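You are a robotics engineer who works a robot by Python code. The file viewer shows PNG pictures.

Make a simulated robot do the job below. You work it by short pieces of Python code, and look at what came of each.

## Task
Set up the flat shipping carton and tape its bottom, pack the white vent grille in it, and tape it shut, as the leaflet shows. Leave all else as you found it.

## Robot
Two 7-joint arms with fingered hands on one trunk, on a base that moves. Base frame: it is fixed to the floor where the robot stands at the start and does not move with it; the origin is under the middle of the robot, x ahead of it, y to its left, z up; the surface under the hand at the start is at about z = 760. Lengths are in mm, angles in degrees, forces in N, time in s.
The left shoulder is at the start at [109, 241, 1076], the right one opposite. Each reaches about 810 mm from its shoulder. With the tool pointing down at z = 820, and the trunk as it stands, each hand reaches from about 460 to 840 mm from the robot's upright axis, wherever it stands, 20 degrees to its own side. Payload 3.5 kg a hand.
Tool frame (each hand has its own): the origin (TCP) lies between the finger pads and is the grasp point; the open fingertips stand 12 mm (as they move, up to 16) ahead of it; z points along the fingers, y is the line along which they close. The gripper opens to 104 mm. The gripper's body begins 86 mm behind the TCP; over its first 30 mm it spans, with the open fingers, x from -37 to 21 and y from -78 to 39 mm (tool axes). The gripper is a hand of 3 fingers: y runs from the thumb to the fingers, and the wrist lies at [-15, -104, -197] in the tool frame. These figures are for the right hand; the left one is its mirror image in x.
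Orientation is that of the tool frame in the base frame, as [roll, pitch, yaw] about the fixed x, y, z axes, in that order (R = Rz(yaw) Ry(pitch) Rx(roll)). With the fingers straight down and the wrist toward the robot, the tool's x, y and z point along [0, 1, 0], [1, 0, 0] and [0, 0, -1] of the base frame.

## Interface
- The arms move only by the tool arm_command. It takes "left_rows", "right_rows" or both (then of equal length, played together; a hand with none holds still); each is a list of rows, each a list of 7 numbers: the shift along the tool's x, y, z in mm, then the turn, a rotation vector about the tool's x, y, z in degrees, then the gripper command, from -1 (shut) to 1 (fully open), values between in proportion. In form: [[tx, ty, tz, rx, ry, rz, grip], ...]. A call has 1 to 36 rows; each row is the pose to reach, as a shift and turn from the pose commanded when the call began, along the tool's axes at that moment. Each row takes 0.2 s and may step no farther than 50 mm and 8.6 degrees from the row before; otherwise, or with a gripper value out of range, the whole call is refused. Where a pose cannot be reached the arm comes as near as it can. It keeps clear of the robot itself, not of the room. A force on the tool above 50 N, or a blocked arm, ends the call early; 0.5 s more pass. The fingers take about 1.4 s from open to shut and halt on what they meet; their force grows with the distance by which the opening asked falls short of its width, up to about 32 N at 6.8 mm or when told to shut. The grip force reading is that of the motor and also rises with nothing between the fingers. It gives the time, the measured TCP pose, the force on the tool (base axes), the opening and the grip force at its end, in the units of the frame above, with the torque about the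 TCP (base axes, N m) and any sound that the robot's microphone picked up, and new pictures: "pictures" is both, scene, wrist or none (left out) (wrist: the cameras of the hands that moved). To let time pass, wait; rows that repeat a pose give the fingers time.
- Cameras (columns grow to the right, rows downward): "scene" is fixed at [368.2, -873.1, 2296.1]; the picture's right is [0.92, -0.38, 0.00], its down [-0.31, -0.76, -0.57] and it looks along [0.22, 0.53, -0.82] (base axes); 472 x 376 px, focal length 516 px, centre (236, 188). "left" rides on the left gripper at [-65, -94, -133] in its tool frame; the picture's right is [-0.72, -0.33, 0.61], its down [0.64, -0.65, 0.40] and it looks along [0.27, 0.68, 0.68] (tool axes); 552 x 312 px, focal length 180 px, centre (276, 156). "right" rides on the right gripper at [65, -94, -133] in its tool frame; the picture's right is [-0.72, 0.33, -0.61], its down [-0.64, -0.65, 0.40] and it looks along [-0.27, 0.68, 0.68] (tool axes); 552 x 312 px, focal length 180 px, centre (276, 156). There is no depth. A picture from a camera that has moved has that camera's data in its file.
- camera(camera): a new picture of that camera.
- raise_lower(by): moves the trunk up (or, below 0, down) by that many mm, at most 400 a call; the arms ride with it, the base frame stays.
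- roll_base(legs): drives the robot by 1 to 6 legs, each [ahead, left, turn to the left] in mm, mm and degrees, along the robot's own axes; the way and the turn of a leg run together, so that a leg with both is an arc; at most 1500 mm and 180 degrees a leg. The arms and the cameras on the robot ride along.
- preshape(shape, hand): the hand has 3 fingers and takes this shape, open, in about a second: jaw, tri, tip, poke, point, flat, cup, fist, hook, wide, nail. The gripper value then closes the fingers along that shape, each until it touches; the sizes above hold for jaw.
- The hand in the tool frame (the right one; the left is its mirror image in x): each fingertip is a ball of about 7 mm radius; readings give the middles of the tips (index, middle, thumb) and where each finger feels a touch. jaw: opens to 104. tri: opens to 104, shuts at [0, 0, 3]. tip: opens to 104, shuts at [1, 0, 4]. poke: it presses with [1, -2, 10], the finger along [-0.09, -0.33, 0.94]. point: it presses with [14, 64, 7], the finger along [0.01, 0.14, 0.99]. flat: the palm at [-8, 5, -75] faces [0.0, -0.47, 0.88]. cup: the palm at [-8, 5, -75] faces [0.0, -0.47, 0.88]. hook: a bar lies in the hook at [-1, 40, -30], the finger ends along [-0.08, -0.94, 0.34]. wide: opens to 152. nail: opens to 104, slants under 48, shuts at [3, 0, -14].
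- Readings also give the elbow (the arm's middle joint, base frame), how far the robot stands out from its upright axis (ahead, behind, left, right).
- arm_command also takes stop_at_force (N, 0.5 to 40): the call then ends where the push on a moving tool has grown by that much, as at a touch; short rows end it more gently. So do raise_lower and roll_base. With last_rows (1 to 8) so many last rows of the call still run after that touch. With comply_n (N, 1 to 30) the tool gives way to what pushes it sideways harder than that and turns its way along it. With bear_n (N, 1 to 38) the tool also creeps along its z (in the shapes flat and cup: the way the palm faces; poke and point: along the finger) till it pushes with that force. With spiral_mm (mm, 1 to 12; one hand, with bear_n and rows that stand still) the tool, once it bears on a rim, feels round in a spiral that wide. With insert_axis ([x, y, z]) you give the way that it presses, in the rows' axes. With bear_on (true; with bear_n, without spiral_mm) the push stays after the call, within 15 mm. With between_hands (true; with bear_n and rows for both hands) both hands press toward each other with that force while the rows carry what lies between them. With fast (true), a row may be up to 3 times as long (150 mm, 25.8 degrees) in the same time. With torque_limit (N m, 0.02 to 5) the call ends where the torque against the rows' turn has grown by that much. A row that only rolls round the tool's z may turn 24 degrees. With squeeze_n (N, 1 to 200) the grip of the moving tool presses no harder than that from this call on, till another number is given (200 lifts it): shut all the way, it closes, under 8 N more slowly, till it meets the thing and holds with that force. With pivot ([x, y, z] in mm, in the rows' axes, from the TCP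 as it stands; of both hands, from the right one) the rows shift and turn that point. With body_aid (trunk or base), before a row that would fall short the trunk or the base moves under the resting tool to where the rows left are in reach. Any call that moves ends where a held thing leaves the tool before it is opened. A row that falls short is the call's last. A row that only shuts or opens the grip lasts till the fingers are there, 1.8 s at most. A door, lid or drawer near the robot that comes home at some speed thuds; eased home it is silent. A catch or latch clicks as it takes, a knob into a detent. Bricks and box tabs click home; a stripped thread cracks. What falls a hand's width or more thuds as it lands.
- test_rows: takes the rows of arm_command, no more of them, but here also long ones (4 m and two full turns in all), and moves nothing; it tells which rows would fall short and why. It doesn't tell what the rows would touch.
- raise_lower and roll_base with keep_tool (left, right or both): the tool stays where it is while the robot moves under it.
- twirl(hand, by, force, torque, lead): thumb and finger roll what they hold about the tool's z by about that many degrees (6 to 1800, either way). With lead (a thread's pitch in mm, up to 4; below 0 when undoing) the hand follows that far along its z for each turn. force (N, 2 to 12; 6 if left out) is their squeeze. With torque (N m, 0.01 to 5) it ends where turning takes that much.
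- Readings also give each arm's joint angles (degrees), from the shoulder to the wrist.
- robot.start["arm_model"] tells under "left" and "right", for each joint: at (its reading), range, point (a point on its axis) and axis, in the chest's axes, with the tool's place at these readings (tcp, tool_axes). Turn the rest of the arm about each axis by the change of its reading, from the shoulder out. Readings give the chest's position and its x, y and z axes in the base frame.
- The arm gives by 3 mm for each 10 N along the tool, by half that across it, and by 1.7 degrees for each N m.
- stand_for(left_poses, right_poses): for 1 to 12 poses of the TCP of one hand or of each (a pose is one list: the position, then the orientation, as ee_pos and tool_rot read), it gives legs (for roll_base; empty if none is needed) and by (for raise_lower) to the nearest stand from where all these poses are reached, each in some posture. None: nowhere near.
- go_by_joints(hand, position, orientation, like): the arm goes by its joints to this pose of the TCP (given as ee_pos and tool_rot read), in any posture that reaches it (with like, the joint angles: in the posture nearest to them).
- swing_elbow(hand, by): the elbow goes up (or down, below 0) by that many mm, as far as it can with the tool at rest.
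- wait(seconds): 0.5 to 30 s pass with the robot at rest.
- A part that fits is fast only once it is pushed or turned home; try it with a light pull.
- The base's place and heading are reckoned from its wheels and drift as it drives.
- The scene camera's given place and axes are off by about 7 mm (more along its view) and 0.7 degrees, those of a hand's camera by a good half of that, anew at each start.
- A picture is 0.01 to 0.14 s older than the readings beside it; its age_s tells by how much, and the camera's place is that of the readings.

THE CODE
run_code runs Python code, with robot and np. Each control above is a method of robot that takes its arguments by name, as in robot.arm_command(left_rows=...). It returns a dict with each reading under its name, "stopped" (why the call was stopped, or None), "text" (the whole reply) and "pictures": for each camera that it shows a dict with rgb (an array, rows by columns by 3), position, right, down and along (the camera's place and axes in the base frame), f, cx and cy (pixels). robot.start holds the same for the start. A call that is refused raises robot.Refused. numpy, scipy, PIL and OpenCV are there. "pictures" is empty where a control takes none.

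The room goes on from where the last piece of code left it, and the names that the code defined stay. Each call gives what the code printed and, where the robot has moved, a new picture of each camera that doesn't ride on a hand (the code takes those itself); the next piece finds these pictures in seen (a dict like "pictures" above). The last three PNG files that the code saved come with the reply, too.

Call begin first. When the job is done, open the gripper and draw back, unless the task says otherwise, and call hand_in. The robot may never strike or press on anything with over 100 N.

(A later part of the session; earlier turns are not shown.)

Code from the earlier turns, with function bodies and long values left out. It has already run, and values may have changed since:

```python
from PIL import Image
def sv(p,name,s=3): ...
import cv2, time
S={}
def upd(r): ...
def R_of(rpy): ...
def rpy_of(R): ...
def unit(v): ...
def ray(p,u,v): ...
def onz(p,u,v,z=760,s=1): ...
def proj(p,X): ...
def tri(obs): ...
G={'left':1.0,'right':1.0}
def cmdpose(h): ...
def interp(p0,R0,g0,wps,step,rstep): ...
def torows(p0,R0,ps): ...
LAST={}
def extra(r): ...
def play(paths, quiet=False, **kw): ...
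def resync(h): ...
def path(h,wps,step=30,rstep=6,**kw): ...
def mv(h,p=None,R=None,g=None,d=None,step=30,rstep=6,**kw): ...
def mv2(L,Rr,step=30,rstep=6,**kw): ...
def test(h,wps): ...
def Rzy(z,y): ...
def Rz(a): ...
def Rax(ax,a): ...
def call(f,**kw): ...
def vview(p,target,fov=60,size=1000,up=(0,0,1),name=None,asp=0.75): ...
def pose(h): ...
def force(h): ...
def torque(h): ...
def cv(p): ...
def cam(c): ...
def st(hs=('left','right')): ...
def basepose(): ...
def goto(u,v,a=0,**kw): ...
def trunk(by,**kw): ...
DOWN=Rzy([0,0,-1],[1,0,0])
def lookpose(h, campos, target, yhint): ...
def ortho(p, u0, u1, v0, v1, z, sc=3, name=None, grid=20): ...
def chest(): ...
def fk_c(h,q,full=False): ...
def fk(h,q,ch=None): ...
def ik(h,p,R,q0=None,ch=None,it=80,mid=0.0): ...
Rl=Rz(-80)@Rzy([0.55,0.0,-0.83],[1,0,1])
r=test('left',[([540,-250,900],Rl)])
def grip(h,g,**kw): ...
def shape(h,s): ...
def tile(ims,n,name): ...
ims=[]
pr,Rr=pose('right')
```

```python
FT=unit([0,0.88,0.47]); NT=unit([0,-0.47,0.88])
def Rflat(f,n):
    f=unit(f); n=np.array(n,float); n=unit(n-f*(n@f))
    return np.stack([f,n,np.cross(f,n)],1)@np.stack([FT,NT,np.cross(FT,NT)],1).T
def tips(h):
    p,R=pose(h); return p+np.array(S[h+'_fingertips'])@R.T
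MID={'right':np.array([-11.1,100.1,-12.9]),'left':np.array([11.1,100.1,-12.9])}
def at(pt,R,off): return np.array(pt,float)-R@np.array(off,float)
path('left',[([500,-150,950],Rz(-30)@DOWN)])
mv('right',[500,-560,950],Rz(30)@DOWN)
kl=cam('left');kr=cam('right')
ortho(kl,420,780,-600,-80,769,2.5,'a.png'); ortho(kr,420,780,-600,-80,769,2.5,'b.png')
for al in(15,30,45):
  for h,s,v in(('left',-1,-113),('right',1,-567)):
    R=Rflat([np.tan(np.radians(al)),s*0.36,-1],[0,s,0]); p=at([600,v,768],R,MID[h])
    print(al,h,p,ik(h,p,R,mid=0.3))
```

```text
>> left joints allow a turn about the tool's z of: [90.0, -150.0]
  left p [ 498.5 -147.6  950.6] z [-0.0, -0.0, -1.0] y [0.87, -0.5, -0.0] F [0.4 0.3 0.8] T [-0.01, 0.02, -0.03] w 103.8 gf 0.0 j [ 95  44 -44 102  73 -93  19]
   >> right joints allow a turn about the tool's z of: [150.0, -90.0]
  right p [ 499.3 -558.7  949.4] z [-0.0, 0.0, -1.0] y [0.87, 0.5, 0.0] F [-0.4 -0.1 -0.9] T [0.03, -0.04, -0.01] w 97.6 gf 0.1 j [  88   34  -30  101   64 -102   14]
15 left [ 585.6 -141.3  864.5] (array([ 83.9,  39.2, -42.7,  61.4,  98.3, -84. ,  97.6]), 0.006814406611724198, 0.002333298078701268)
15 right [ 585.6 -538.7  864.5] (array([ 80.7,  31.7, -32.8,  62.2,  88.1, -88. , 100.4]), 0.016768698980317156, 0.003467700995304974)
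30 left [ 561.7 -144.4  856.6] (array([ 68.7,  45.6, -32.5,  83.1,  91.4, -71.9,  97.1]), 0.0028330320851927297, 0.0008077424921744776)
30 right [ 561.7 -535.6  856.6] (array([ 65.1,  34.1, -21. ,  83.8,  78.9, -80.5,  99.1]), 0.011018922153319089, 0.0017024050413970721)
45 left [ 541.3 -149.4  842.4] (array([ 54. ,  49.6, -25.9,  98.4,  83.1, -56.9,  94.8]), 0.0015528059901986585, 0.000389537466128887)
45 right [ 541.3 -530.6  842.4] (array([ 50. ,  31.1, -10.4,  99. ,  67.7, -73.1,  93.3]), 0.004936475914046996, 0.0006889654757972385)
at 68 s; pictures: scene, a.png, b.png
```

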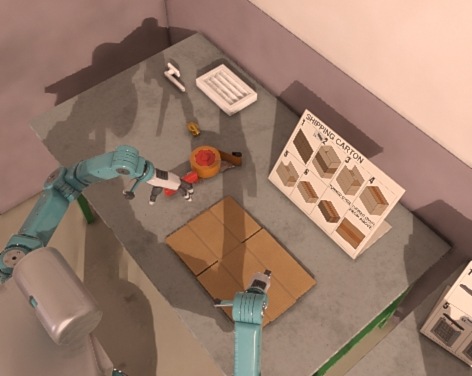

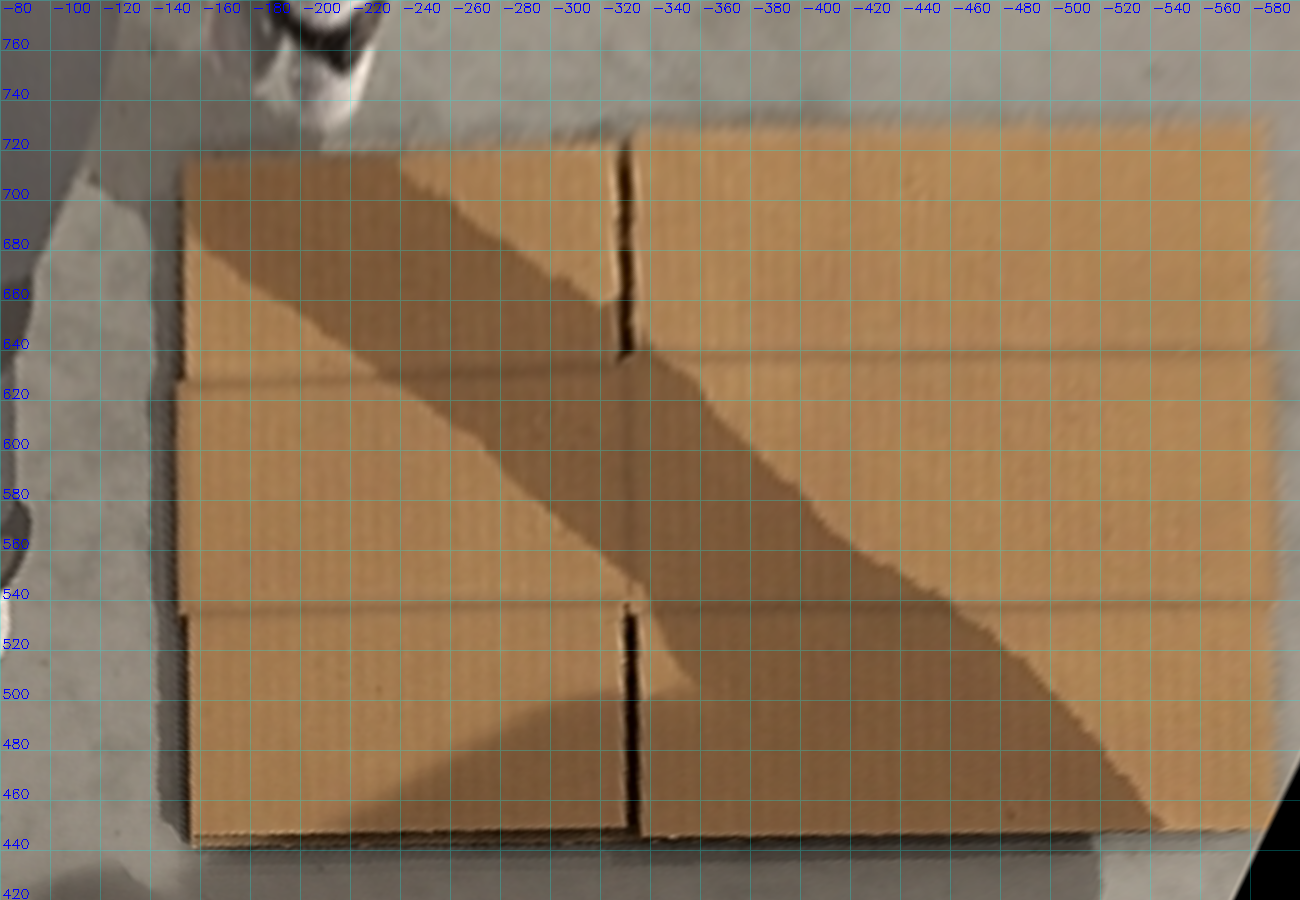

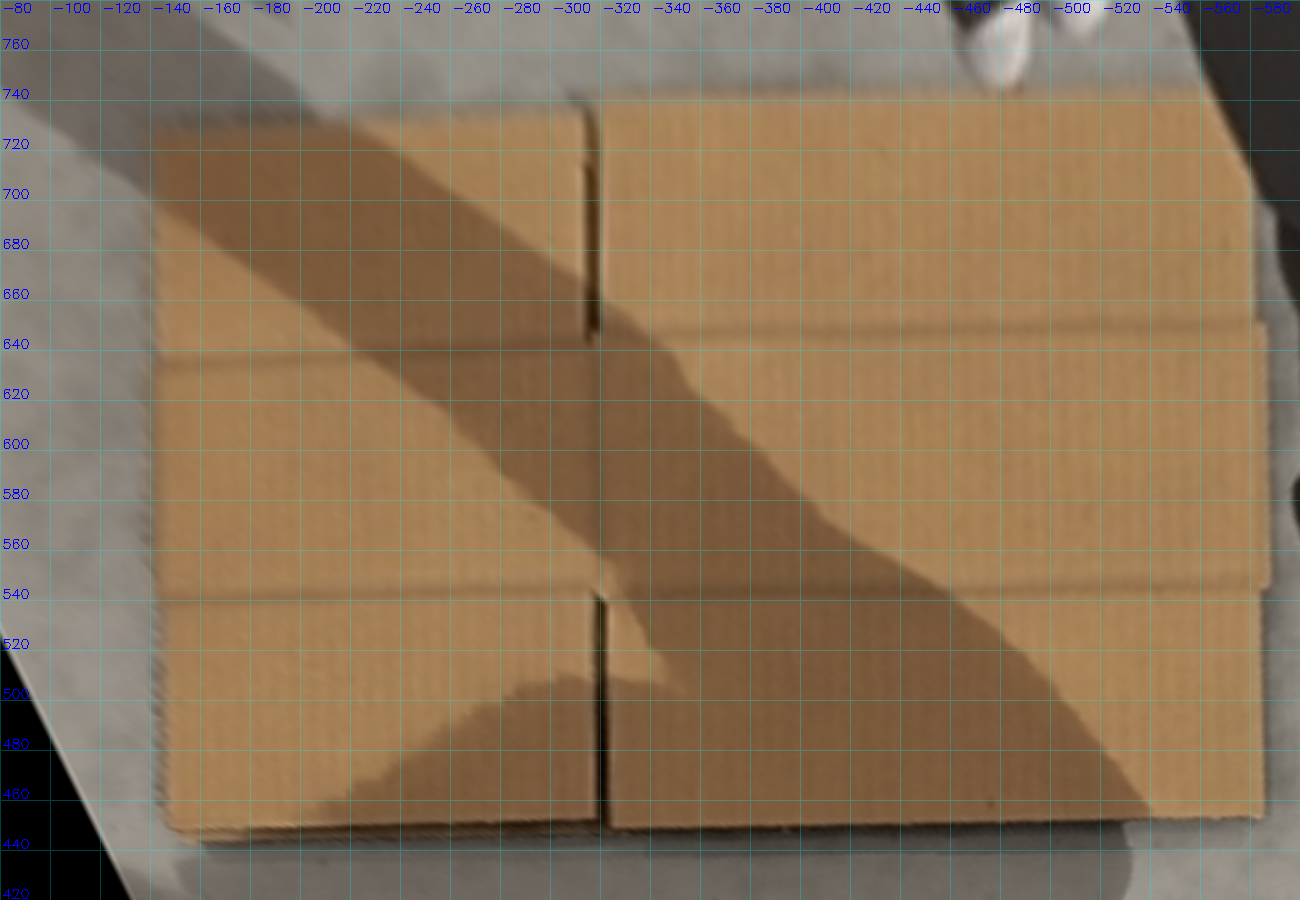

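```python
def o2p(p,u,v,z): a=proj(p,[u,v,z]); return (p,a[0],a[1])
def opx(p,x,y,u1,v1,sc,z): return o2p(p,u1-y/sc,v1-x/sc,z)
for n,a,b in [('slit near end',(628,604),(599,596)),('slit near',(634,832),(604,823)),('slit far in',(627,353),(593,341)),('L near',(190,834),(166,826)),('L far',(184,160),(153,127)),('R crease',(1275,603),(1268,585))]:
    print(n,tri([opx(kl,*a,780,-80,2.5,769),opx(kr,*b,780,-80,2.5,769)]))
shape('left','flat');shape('right','flat')
RL=Rflat([0.45,-0.36,-1],[0,-1,0]); RR=Rflat([0.45,0.36,-1],[0,1,0])
mv2((at([585,-125,850],RL,MID['left']),RL),(at([592,-610,850],RR,MID['right']),RR))
print(tips('left'),tips('right'))
```

```text
slit near end (array([ 535.6, -326.6,  778. ]), [1.4, 1.4])
slit near (array([ 447.1, -328.6,  778.3]), [1.7, 1.7])
slit far in (array([ 632.7, -325.7,  779.4]), [1.8, 1.8])
L near (array([ 446.5, -156.1,  776.3]), [1.5, 1.5])
L far (array([ 715.5, -153.7,  775.5]), [4.4, 4.4])
R crease (array([ 540.3, -586.5,  773. ]), [3.2, 3.2])
   >> left joints allow a turn about the tool's z of: [160.0, -50.0] | right joints allow a turn about the tool's z of: [40.0, -150.0]
  left p [ 555.2 -153.8  943.4] z [0.07, -0.99, -0.16] y [0.4, 0.17, -0.9] F [-0.3 -0.8  0.7] T [0.04, 0.03, -0.01] w 0.2 gf 0.2 j [ 80  42 -30  81  92 -87 108]
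  right p [ 561.9 -579.2  941.1] z [0.07, 0.99, -0.15] y [0.4, -0.17, -0.9] F [0.7 0.2 0.7] T [-0.02, -0.0, -0.01] w 96.0 gf 0.0 j [ 78  34 -17  74  82 -97 102]
[[ 601.9 -118.   866. ]
 [ 586.4 -116.3  846.2]
 [ 611.9  -97.8  915.3]] [[ 610.  -620.3  862.8]
 [ 593.3 -615.7  844.3]
 [ 617.4 -634.9  914.1]]
at 77 s; pictures: scene
```

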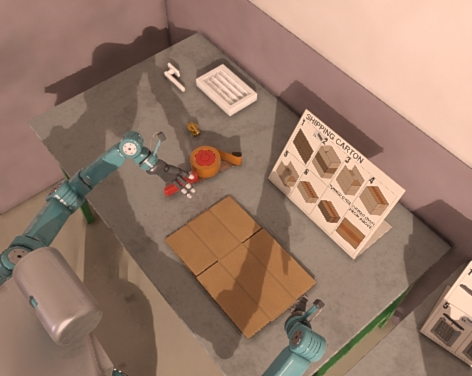

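```python
print(LAST['r']['text'])
for h in('left','right'):
    mv(h,d=[0,0,-60],quiet=True)
    mv(h,d=[0,0,-35],step=2,stop_at_force=3)
    print(tips(h),S[h+'_fingertips'])
    mv(h,d=[0,0,5],quiet=True)
print(LAST['r']['text'])
```

```text
time_s: 76.7
left_ee_pos: [576.1, 8.2, 943.4]
left_tool_rot: [-99.9, 24.0, -163.8]
left_force: [-0.1, -0.9, 0.7]
left_wrist_torque: [0.03, 0.04, -0.01]
left_gripper_width: 0.2
left_grip_force: 0.2
left_shape: flat
left_fingertips: [[-11.1, 94.5, -20.0], [11.1, 106.4, -19.6], [-40.2, 57.6, -46.9]]
left_joint angles: [80.3, 41.9, -29.6, 80.8, 91.6, -86.8, 108.0]
left_elbow: [220.4, 142.9, 925.3]
right_ee_pos: [701.9, -398.2, 941.1]
right_tool_rot: [-99.7, -24.2, 16.1]
right_force: [0.6, 0.4, 0.7]
right_wrist_torque: [-0.02, -0.01, -0.01]
right_gripper_width: 96.0
right_grip_force: 0.0
right_shape: flat
right_fingertips: [[11.9, 96.8, -25.0], [-10.9, 105.9, -18.8], [39.7, 56.1, -46.7]]
right_joint angles: [78.4, 34.1, -16.7, 74.4, 82.0, -96.6, 102.1]
right_elbow: [459.1, -655.8, 908.3]
left joints allow a turn about the tool's z of: [160.0, -50.0]
right joints allow a turn about the tool's z of: [40.0, -150.0]
trunk travel left (down, up): [-114.0, 640.0]
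robot x, y, heading: [-6.1, -370.0, 15.6]
stands out: [742.0, 240.0, 505.0, 473.0]
chest position: [107.4, -335.9, 1020.0]
chest axes: [[0.9114, 0.2567, -0.3218], [-0.2711, 0.9626, 0.0001], [0.3098, 0.0872, 0.9468]]
   >> left joints allow a turn about the tool's z of: [150.0, -60.0]
   >> left joints allow a turn about the tool's z of: [140.0, -60.0] | stopped in row 11 (left hand): the force on the tool changed by as much as was asked; the commanded pose now lies on the row's line, as far along as the tool got
  left p [ 555.4 -154.   865.1] z [0.07, -0.98, -0.16] y [0.4, 0.17, -0.9] F [-0.9 -0.5  1.4] T [-0.0, -0.01, 0.0] w 0.2 gf 0.0 j [ 70  42 -29  82  90 -80 102]
[[ 602.3 -117.9  787.9]
 [ 587.2 -116.5  769.3]
 [ 612.   -97.8  837.3]] [[-11.1, 94.5, -20.0], [10.3, 105.4, -19.5], [-40.2, 57.6, -46.9]]
   >> left joints allow a turn about the tool's z of: [140.0, -60.0]
   >> right joints allow a turn about the tool's z of: [50.0, -130.0]
   >> right joints allow a turn about the tool's z of: [50.0, -130.0] | stopped in row 11 (right hand): the force on the tool changed by as much as was asked; the commanded pose now lies on the row's line, as far along as the tool got
  right p [ 563.1 -579.9  866.3] z [0.07, 0.98, -0.16] y [0.41, -0.17, -0.9] F [0.4 0.2 0.2] T [0.01, -0.04, 0.01] w 96.0 gf 0.1 j [ 69  34 -16  75  80 -90  96]
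[[ 611.3 -621.3  788.2]
 [ 595.6 -617.2  770.3]
 [ 618.6 -635.7  839.6]] [[11.9, 96.8, -25.0], [-9.8, 105.8, -19.3], [39.7, 56.1, -46.7]]
   >> right joints allow a turn about the tool's z of: [50.0, -130.0]
time_s: 85.5
left_ee_pos: [576.7, 8.0, 870.6]
left_tool_rot: [-100.0, 24.1, -163.8]
left_force: [0.1, -1.0, -0.4]
left_wrist_torque: [0.03, 0.0, 0.01]
left_gripper_width: 0.2
left_grip_force: 0.0
left_shape: flat
left_fingertips: [[-11.1, 94.5, -20.0], [11.2, 106.1, -18.7], [-40.2, 57.6, -46.9]]
left_joint angles: [70.7, 42.1, -29.2, 81.4, 89.8, -80.3, 102.2]
left_elbow: [198.2, 136.3, 888.5]
right_ee_pos: [701.7, -398.5, 868.9]
right_tool_rot: [-99.9, -24.3, 16.2]
right_force: [-0.4, 0.7, -0.1]
right_wrist_torque: [0.0, 0.02, 0.01]
right_gripper_width: 96.0
right_grip_force: 0.0
right_shape: flat
right_fingertips: [[11.9, 96.8, -25.0], [-10.8, 105.9, -19.6], [39.7, 56.1, -46.7]]
right_joint angles: [69.3, 33.9, -16.1, 75.0, 80.5, -90.8, 96.2]
right_elbow: [439.3, -664.2, 874.8]
right joints allow a turn about the tool's z of: [50.0, -130.0]
trunk travel left (down, up): [-114.0, 640.0]
robot x, y, heading: [-6.1, -370.0, 15.6]
stands out: [742.0, 240.0, 506.0, 472.0]
chest position: [107.5, -335.8, 1020.0]
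chest axes: [[0.9113, 0.2566, -0.3219], [-0.2711, 0.9626, 0.0], [0.3098, 0.0872, 0.9468]]
at 85 s; pictures: scene
```

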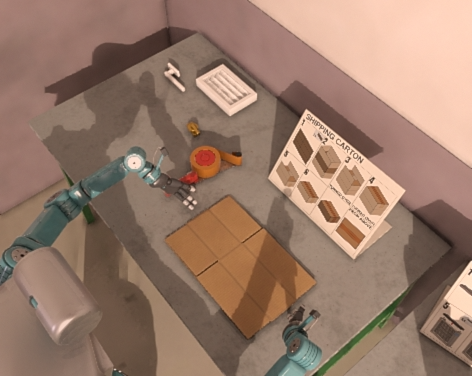

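```python
def extra(r):
    skip=('time_s','left_','right_','trunk travel','robot x','stands out','chest','at ','left joints allow','right joints allow')
    return [l for l in r['text'].split('\n') if l.strip() and not l.startswith(skip)]
MID={'right':np.array([-10.9,105.9,-19.3]),'left':np.array([11.1,106.2,-19.0])}
mv2((at([586,-135,771],RL,MID['left']),RL),(at([590,-603,771.5],RR,MID['right']),RR),step=5)
mv('left',at([586,-145,771],RL,MID['left']),RL,step=2,stop_at_force=3)
mv('right',at([590,-584,771.5],RR,MID['right']),RR,step=1,stop_at_force=5)
print(tips('left')[1],tips('right')[1],force('left'),force('right'))
a=cam('left');b=cam('right')
tile([vview(a,[586,-150,768],60,800)['rgb'],vview(b,[590,-586,768],60,800)['rgb']],2,'a.png')
```

```text
left p [ 555.1 -171.4  867.6] z [0.07, -0.98, -0.16] y [0.4, 0.17, -0.9] F [-0.1  0.2  0.5] T [-0.02, -0.0, 0.02] w 0.2 gf 0.1 j [ 70  41 -30  83  88 -79 105]
  right p [ 557.9 -565.4  866.9] z [0.07, 0.98, -0.16] y [0.41, -0.17, -0.9] F [ 0.1  0.6 -0.5] T [-0.02, -0.01, 0.02] w 96.0 gf 0.1 j [ 68  33 -16  78  80 -90  98]
  left p [ 555.1 -181.6  867.5] z [0.07, -0.99, -0.16] y [0.4, 0.17, -0.9] F [ 0.1  0.5 -0.3] T [-0.01, 0.01, -0.04] w 0.2 gf 0.0 j [ 70  40 -31  84  88 -79 106]
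  right p [ 557.1 -547.4  866.3] z [0.07, 0.98, -0.17] y [0.4, -0.18, -0.9] F [ 0.8 -3.8 -0.2] T [-0.31, -0.02, -0.1] w 96.0 gf 0.2 j [ 68  32 -18  80  78 -89 101]
[ 587.6 -141.1  772.3] [ 589.4 -586.3  770. ] [0.1 2.6 1.9] [ 0.8 -3.8 -0.2]
at 92 s; pictures: scene, a.png
```

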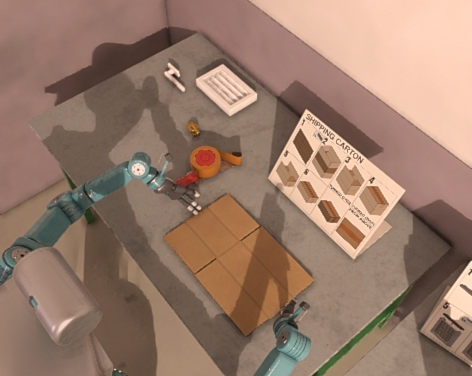

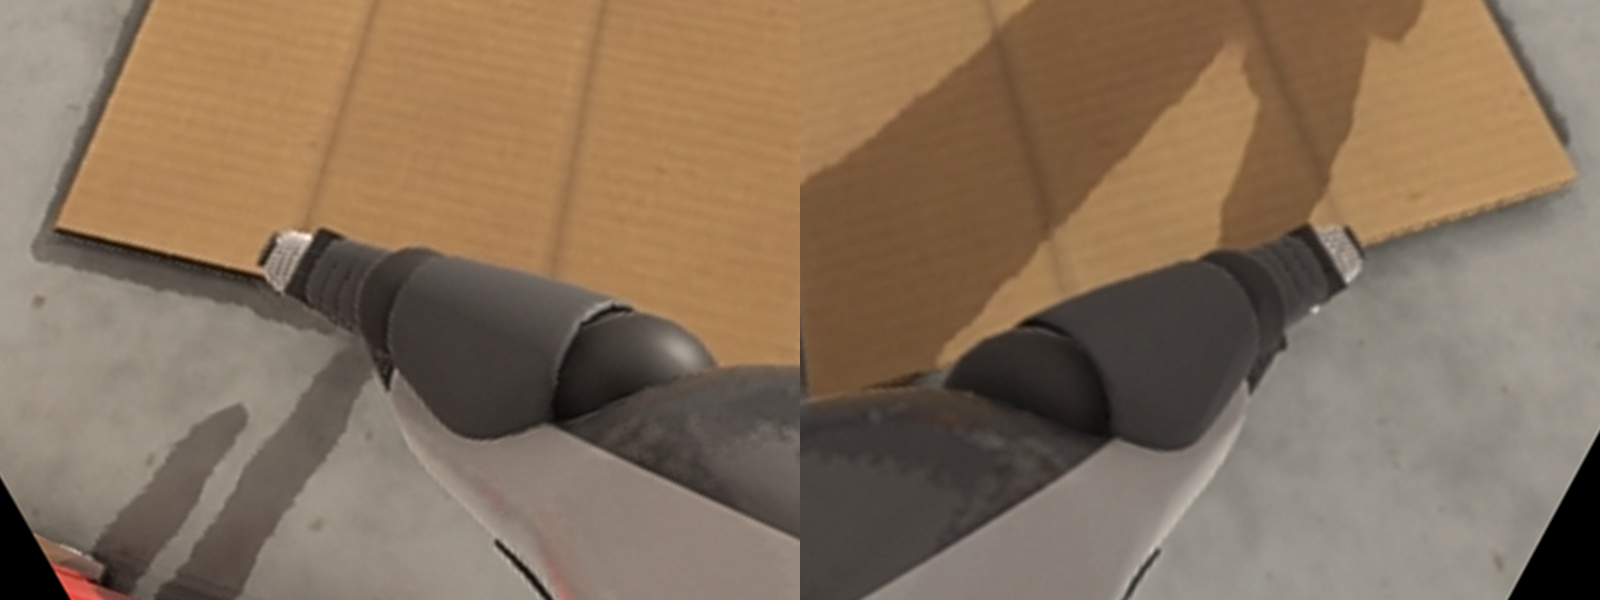

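```python
v0=-582; off=0
def arc(th,off): return [590,v0+175*(1-np.cos(np.radians(th)))+off,771+175*(np.sin(np.radians(th))-np.sin(np.radians(2.5)))]
mv('left',at([586,-145,770],RL,MID['left']),RL,step=2,quiet=True)
for th in [2.5,4,6,9,12,15,18,21,24]:
    mv('right',at(arc(th,off),RR,MID['right']),RR,step=3,quiet=True)
    f=force('right'); print(th,round(off,1),tips('right')[1],f,tips('left')[1],force('left'))
    off+=np.clip((5.0+f[1])*0.4,-2,2)
    if off>10: break
```

```text
2.5 0 [ 589.3 -586.7  768.4] [ 0.5 -5.6  1.2] [ 589.3 -141.6  772.7] [-0.7  3.   3.2]
4 -0.2 [ 589.  -586.7  774.6] [ 0.3 -4.7 -0.3] [ 587.2 -144.2  773.8] [-0.   4.6  3.8]
6 -0.1 [ 589.7 -581.8  783.4] [ 0.1 -3.7  0.6] [ 588.1 -137.5  772. ] [-0.7  3.1  5.5]
9 0.4 [ 589.3 -581.6  790.1] [-0.  -4.  -0.7] [ 587.4 -136.6  770.9] [-0.9  5.   5.7]
12 0.9 [ 589.2 -579.9  798.8] [ 0.1 -4.1 -0.8] [ 586.3 -137.8  771.8] [-0.8  6.   5.9]
15 1.2 [ 587.9 -579.7  808.2] [-0.5 -6.2  0.2] [ 586.7 -137.3  771.9] [0.3 6.  6.4]
18 0.7 [ 589.5 -578.2  816. ] [-0.3 -6.5  0.2] [ 586.2 -138.2  772.8] [-0.4  4.5  5.4]
21 0.2 [ 588.2 -575.8  825.1] [ 0.  -7.7  0.8] [ 586.1 -138.6  773.2] [0.3 6.3 5.4]
24 -0.9 [ 588.3 -573.4  834.7] [-1.  -6.   0.3] [ 586.5 -136.7  773.4] [0.3 6.7 5.9]
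at 104 s; pictures: scene
```

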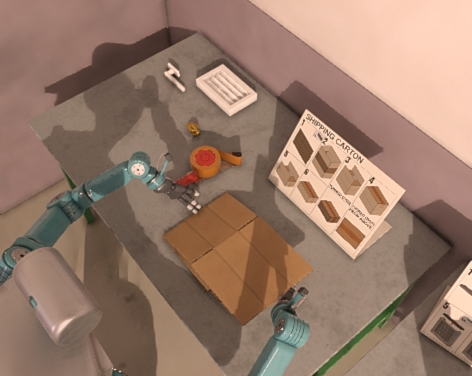

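```python
def look(tg=(590,-350,850),fov=22,name='s.png',hands=(),hs=1.6):
    s=cam('scene'); q=vview(s,tg,fov,1000,name=name)
    if hands:
        ims=[]
        for h in hands:
            p=cam(h); LAST[h]=p
            ims.append(cv2.resize(np.asarray(p['rgb']).astype(np.uint8),None,fx=hs,fy=hs,interpolation=cv2.INTER_CUBIC))
        tile(ims,len(ims),'h.png')
    return s
_=look(hands=('left','right'))
```

```text
at 104 s; pictures: s.png, h.png
```

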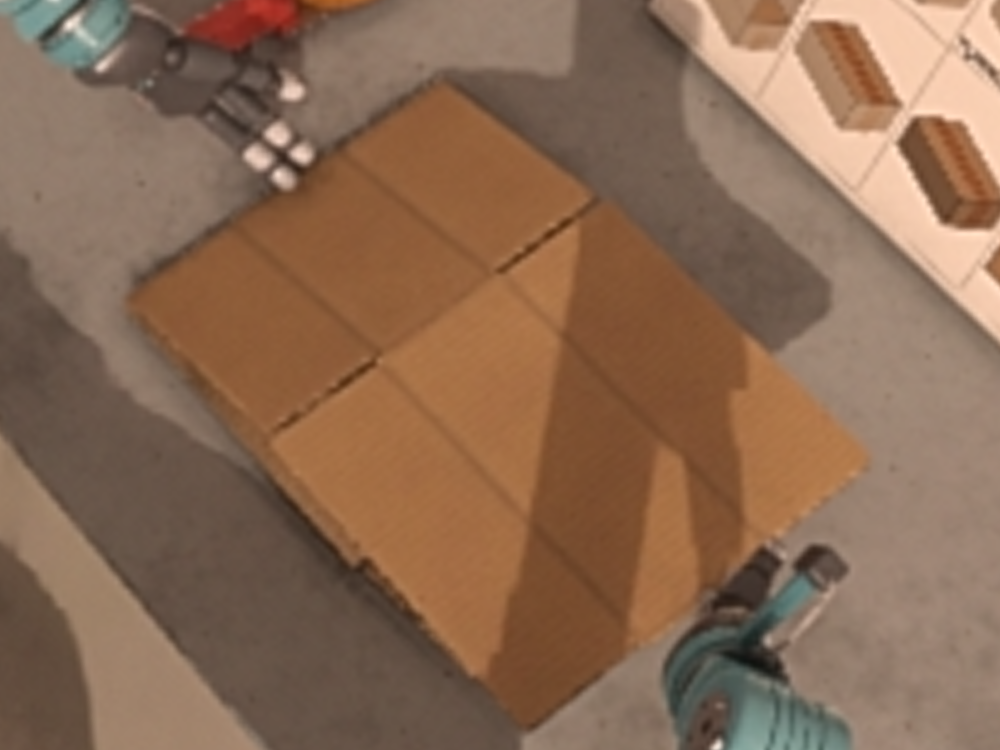

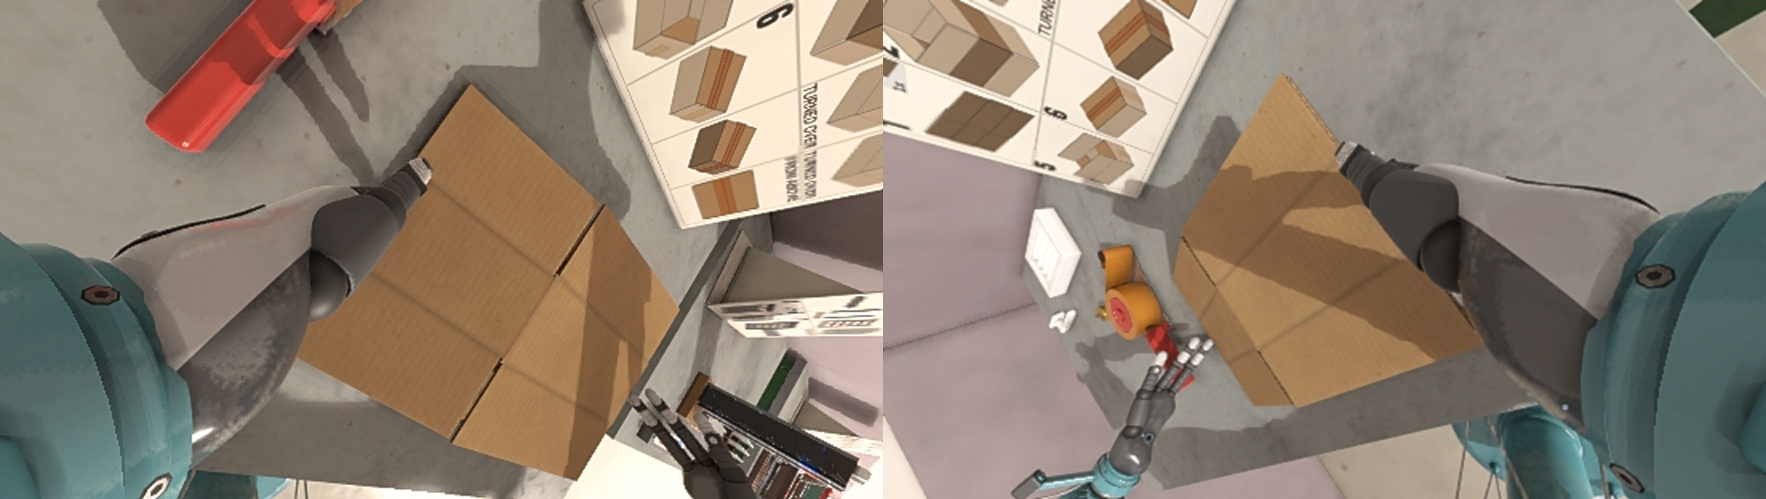

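```python
off=-1.5
for th in range(28,69,4):
    mv('right',at(arc(th,off),RR,MID['right']),RR,step=6,quiet=True)
    f=force('right'); print(th,round(off,1),tips('right')[1],f,tips('left')[1],force('left'))
    if th<50: off+=np.clip((4.0+f[1])*0.4,-2,2)
    if abs(f[1])>14 or abs(f[1])<0.5: break
_=look(hands=('left','right'))
```

```text
28 -1.5 [ 589.2 -562.2  848.8] [ 0.1 -3.7  0.8] [ 587.1 -135.5  772. ] [0.2 6.3 5.3]
32 -1.4 [ 589.  -559.4  854.7] [ 0.7 -5.6  0.6] [ 587.2 -137.5  771.6] [-0.4  6.5  5.7]
36 -2.0 [ 589.6 -554.7  863.5] [-0.5 -5.1  0.4] [ 587.1 -138.   771.7] [-0.4  6.2  5.8]
40 -2.4 [ 589.5 -547.4  876.1] [-0.5 -4.2  1.2] [ 586.4 -138.6  773.7] [0.2 6.2 5.3]
44 -2.5 [ 588.9 -536.7  886. ] [ 0.1 -4.1  1.1] [ 586.8 -137.8  773.8] [-0.3  5.9  6.2]
48 -2.6 [ 589.5 -531.3  892.5] [-0.6 -3.8  0.9] [ 587.4 -136.3  771.6] [-1.2  6.5  4.9]
52 -2.5 [ 588.4 -521.4  903.2] [-0.5 -6.6  3.3] [ 586.7 -137.3  773.4] [0.2 6.  6.1]
56 -2.5 [ 587.8 -510.5  909.4] [-0.9 -4.1  2.9] [ 585.9 -136.8  772.7] [0.3 7.2 6.3]
60 -2.5 [ 588.  -499.9  917. ] [-0.2 -4.9  3.2] [ 586.6 -136.9  771.9] [-0.6  7.8  6.4]
64 -2.5 [ 589.2 -484.9  927.4] [ 0.7 -5.6  6. ] [ 586.6 -136.5  771.7] [-0.7  8.9  5. ]
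68 -2.5 [ 589.6 -481.8  926.1] [ 1.5 -3.8  5.5] [ 588.4 -136.4  774.1] [0.4 8.3 4.6]
at 115 s; pictures: scene, s.png, h.png
```

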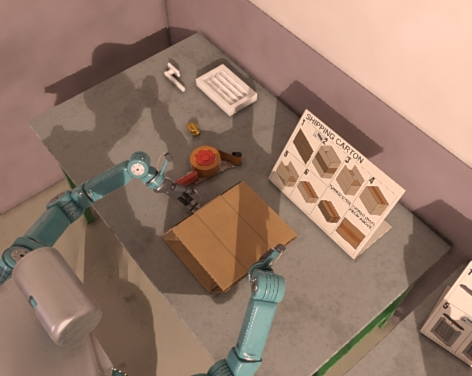

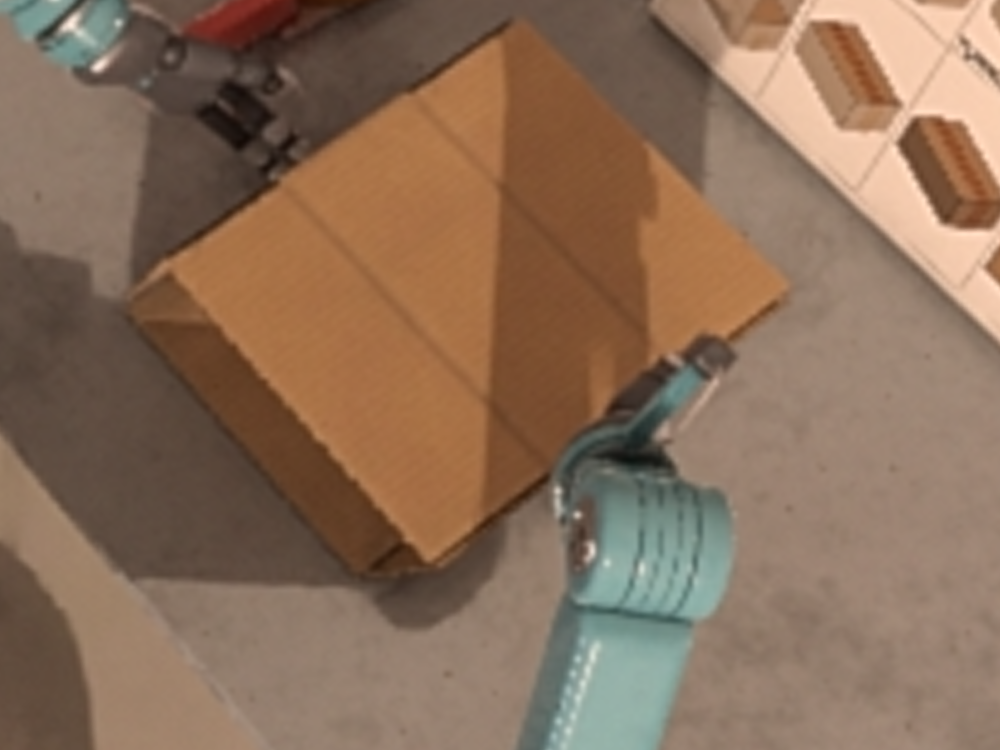

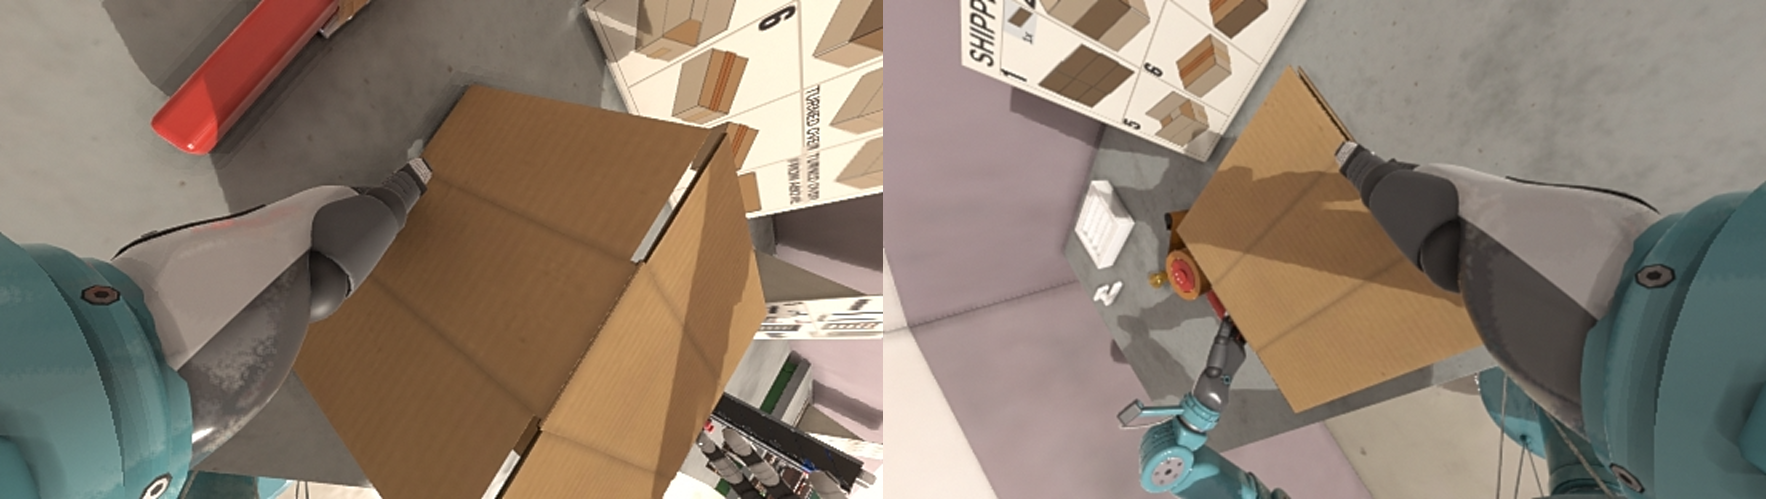

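```python
off=-4
for th in range(64,20,-4):
    mv('right',at(arc(th,off),RR,MID['right']),RR,step=6,quiet=True)
    f=force('right'); print(th,round(off,1),tips('right')[1],f)
    off-=1.5
    if np.linalg.norm(f)<1.0 and th<56: break
mv('right',d=[0,-30,0],step=5)
_=look(hands=('left','right'))
```

```text
64 -4 [ 588.4 -490.   925.1] [ 0.6 -3.8  5.5]
60 -5.5 [ 588.4 -503.3  915.2] [-0.4 -3.6  3.8]
56 -7.0 [ 589.5 -511.3  909.6] [ 0.6 -3.   2.7]
52 -8.5 [ 588.  -523.3  901.8] [-0.3 -2.2  1.2]
48 -10.0 [ 587.6 -534.5  895.6] [ 0.1 -2.2  1.1]
44 -11.5 [ 587.6 -545.1  883.8] [-0.  -1.2 -0.2]
40 -13.0 [ 589.3 -553.8  875.3] [-0.8 -0.4 -0.1]
  right p [ 557.3 -544.9  972.8] z [0.07, 0.99, -0.16] y [0.4, -0.17, -0.9] F [0.2 0.  0. ] T [0.0, 0.0, 0.02] w 96.0 gf 0.0 j [ 81  31 -17  78  80 -98 109]
at 125 s; pictures: scene, s.png, h.png
```

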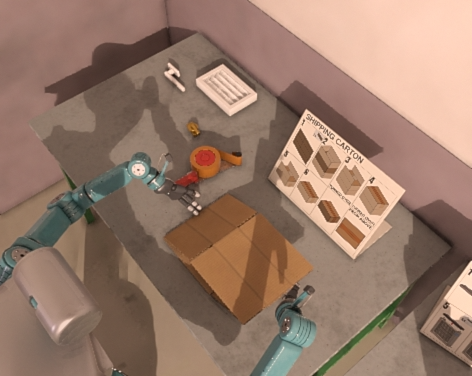

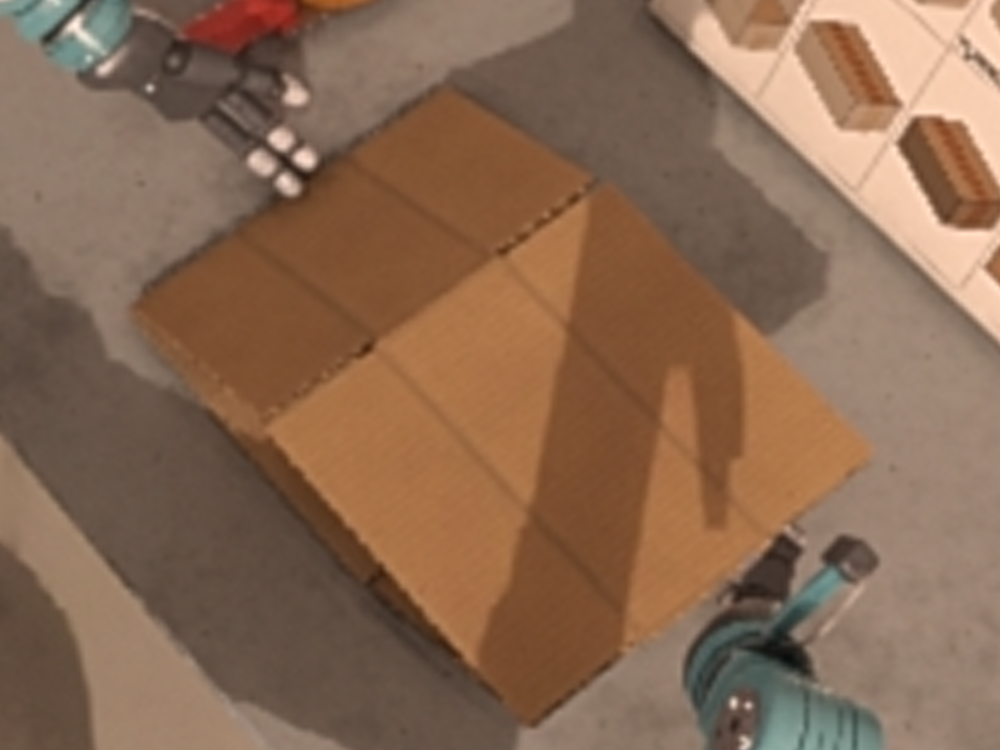

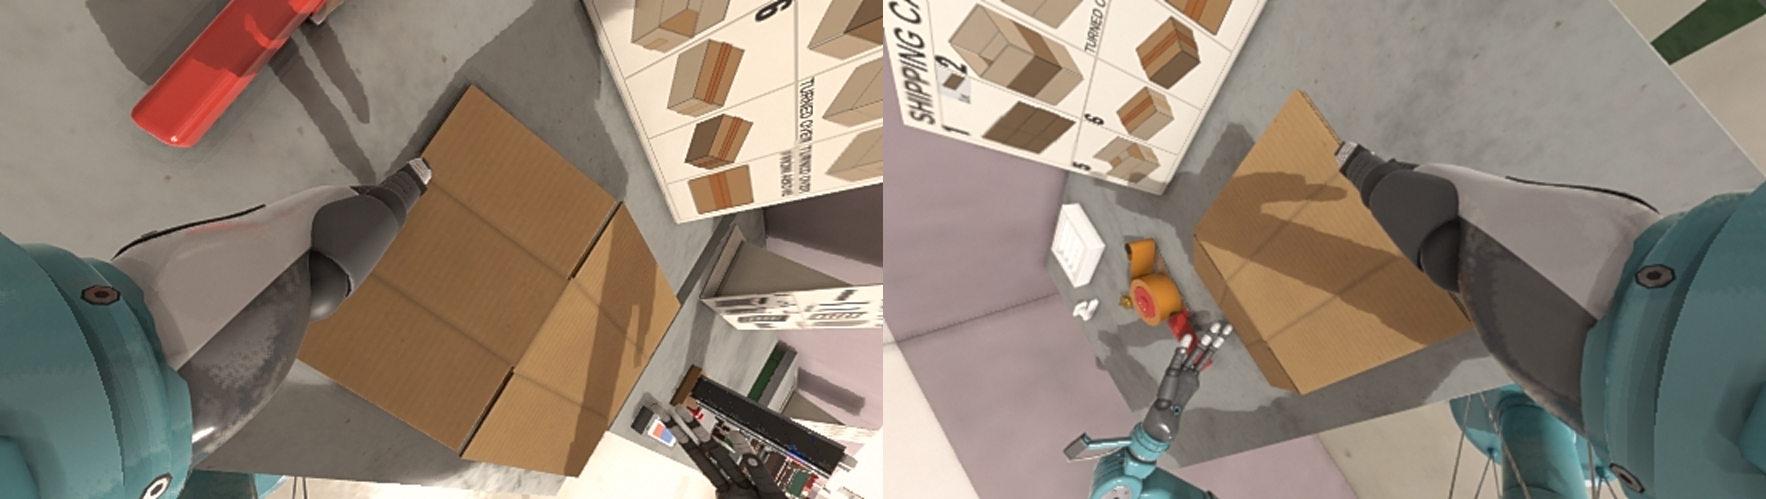

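```python
mv('right',at([590,-690,850],RR,MID['right']),RR,quiet=True)
mv('left',at([586,-145,772],RL,MID['left']),RL,step=3,quiet=True)
mv('left',at([586,-225,772],RL,MID['left']),RL,step=8)
RL2=Rflat([0.5,-1.35,-1],[0,-1,1])
print(ik('left',at([586,-215,775],RL2,MID['left']),RL2))
mv('left',at([586,-212,778],RL,MID['left']),RL,step=8,quiet=True)
def pivmv(h,pt,R,off,step=10,rstep=4,**kw):
    p0,R0=cmdpose(h); a0=p0+R0@np.array(off,float)
    ps=interp(a0,R0,G[h],[(pt,R)],step,rstep)
    return play({h:[(a-Rr@np.array(off,float),Rr,g) for a,Rr,g in ps]},**kw)
pivmv('left',[586,-212,778],RL2,MID['left'])
print(tips('left'))
_=look((590,-430,850),hands=('left','right'))
```

```text
left p [ 555.  -261.3  869.3] z [0.07, -0.98, -0.17] y [0.41, 0.18, -0.9] F [0.4 1.3 3.8] T [0.29, -0.11, 0.06] w 0.2 gf 0.0 j [ 73  32 -36  88  79 -76 116]
(array([ 61.7,  30.3, -18.6,  67.3, 110.7, -75.2,  95.7]), 2.8772096228757372e-05, 4.958764893041818e-06)
  left p [ 569.9 -185.   882.6] z [0.1, -0.9, 0.43] y [0.27, -0.4, -0.88] F [0.6 0.4 0. ] T [-0.03, -0.02, -0.01] w 0.2 gf 0.2 j [ 62  29 -16  67 109 -77  96]
[[ 604.1 -201.1  793.5]
 [ 586.2 -211.   779.3]
 [ 619.3 -157.8  819.7]]
at 133 s; pictures: scene, s.png, h.png
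```

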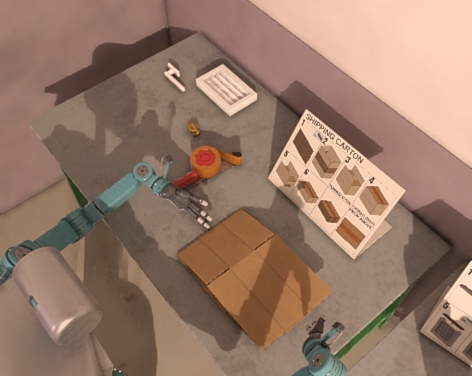

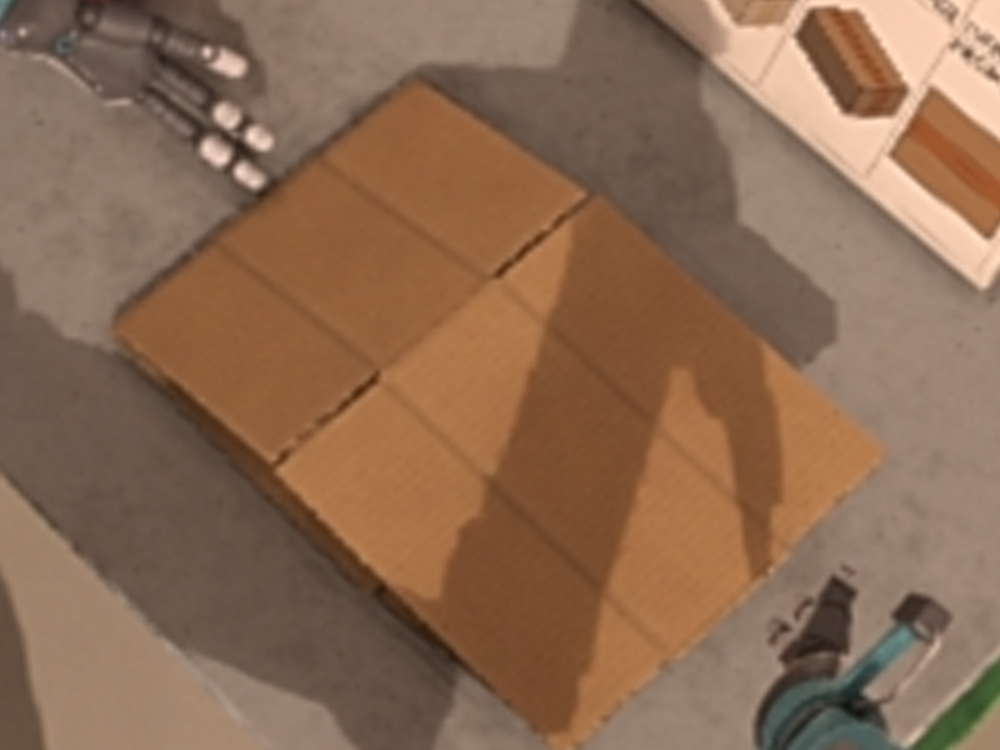

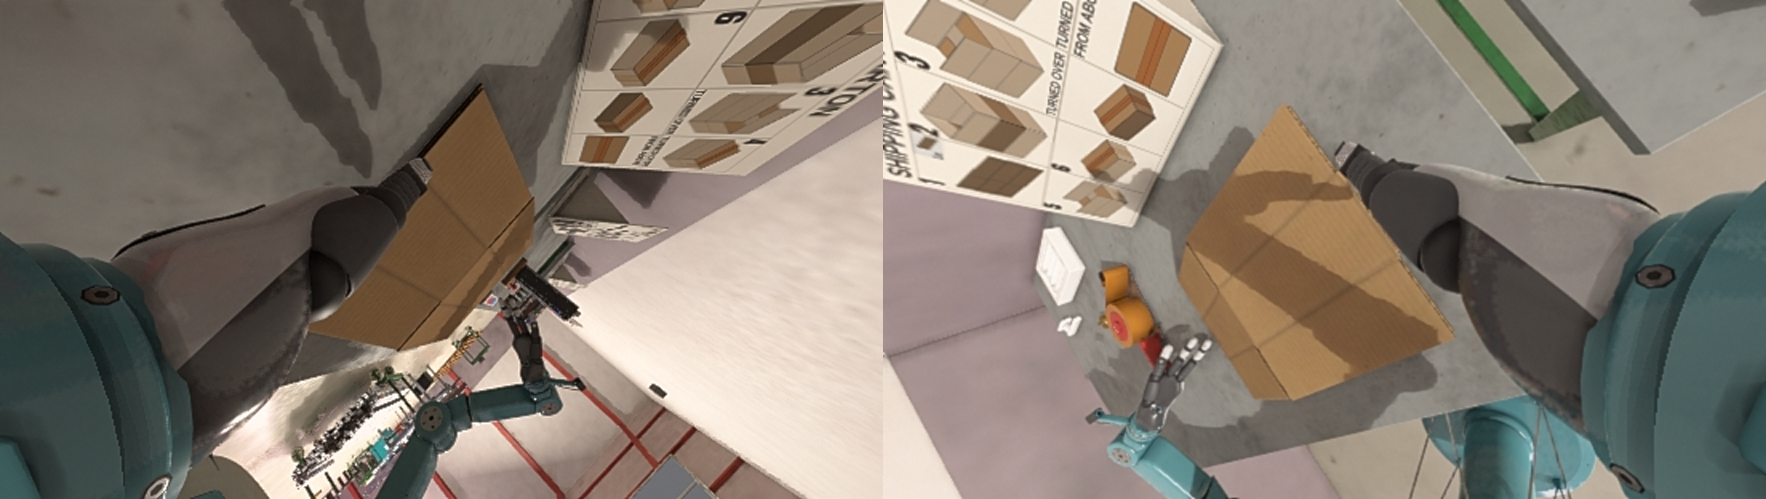

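```python
a=LAST['left'];b=LAST['right']
print(tri([(a,532/1.6,197/1.6),(b,(1186-883)/1.6,243/1.6)]))
print(tri([(a,396/1.6,348/1.6),(b,(1288-883)/1.6,398/1.6)]))
print(onz(a,483,85,768,1.6))
for z in (835,845):
    print(onz(b,1284-883,104,z,1.6),onz(b,1454-883,337,z,1.6),onz(b,1186-883,243,z,1.6),onz(b,1288-883,398,z,1.6))
```

```text
(array([ 726.1, -401.6,  822.4]), [2.7, 2.7])
(array([ 452.7, -390.6,  818. ]), [5.3, 5.3])
[ 719.7 -225.2  768. ]
[ 726.7 -660.7  835. ] [ 463.1 -663.2  835. ] [ 721.3 -417.   835. ] [ 465.4 -419.8  835. ]
[ 720.3 -665.   845. ] [ 467.5 -667.4  845. ] [ 715.1 -431.3  845. ] [ 469.7 -433.9  845. ]
at 133 s; pictures: none, as the robot has not moved
```

```python
pivmv('left',[586,-221,771.5],RL2,MID['left'],step=3,quiet=True)
HV=-487;HZ=766
def arc2(th,dl=25):
    t=np.radians(th); er=np.array([-np.cos(t),np.sin(t)]); en=np.array([-np.sin(t),-np.cos(t)])
    if th<=70: q=np.array([HV,HZ])+175*er+dl*np.array([0.34,-0.94])+9*np.array([-0.94,-0.34])
    else: q=np.array([HV,HZ])+(175-dl)*er+9*en
    return np.array([588,q[0],q[1]])
pivmv('right',arc2(19)+[0,-25,0],RR,MID['right'],quiet=True)
pivmv('right',arc2(19)+[0,6,0],RR,MID['right'],step=2,stop_at_force=3)
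print(tips('right')[1],arc2(19),force('left'))
```

```text
right p [ 555.9 -608.7  891.8] z [0.07, 0.98, -0.16] y [0.4, -0.17, -0.9] F [-0.3  0.1  0.2] T [-0.05, -0.04, 0.01] w 96.0 gf 0.0 j [ 71  37 -14  74  82 -94  95]
[ 588.8 -646.4  795.4] [ 588.  -652.4  796.4] [-0.6  0.8  0.9]
at 140 s; pictures: scene
```

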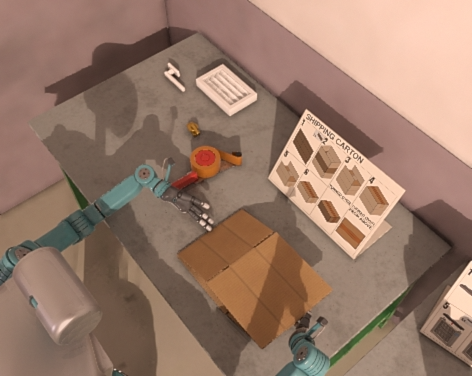

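```python
pivmv('right',arc2(19)+[0,22,0],RR,MID['right'],step=2,stop_at_force=3)
print(tips('right'),tips('left')[1],force('left'))
_=look((590,-430,850),hands=('left','right'))
```

```text
right p [ 555.5 -593.4  893.1] z [0.07, 0.99, -0.16] y [0.4, -0.17, -0.9] F [ 0.4 -0.9  0.5] T [-0.03, 0.02, -0.02] w 0.0 gf 0.1 j [ 71  36 -15  76  82 -94  98]
[[ 603.1 -632.6  814.8]
 [ 588.4 -630.9  796.7]
 [ 611.1 -649.   866.3]] [ 585.  -220.   768.5] [0.4 0.1 0.5]
at 142 s; pictures: scene, s.png, h.png
```

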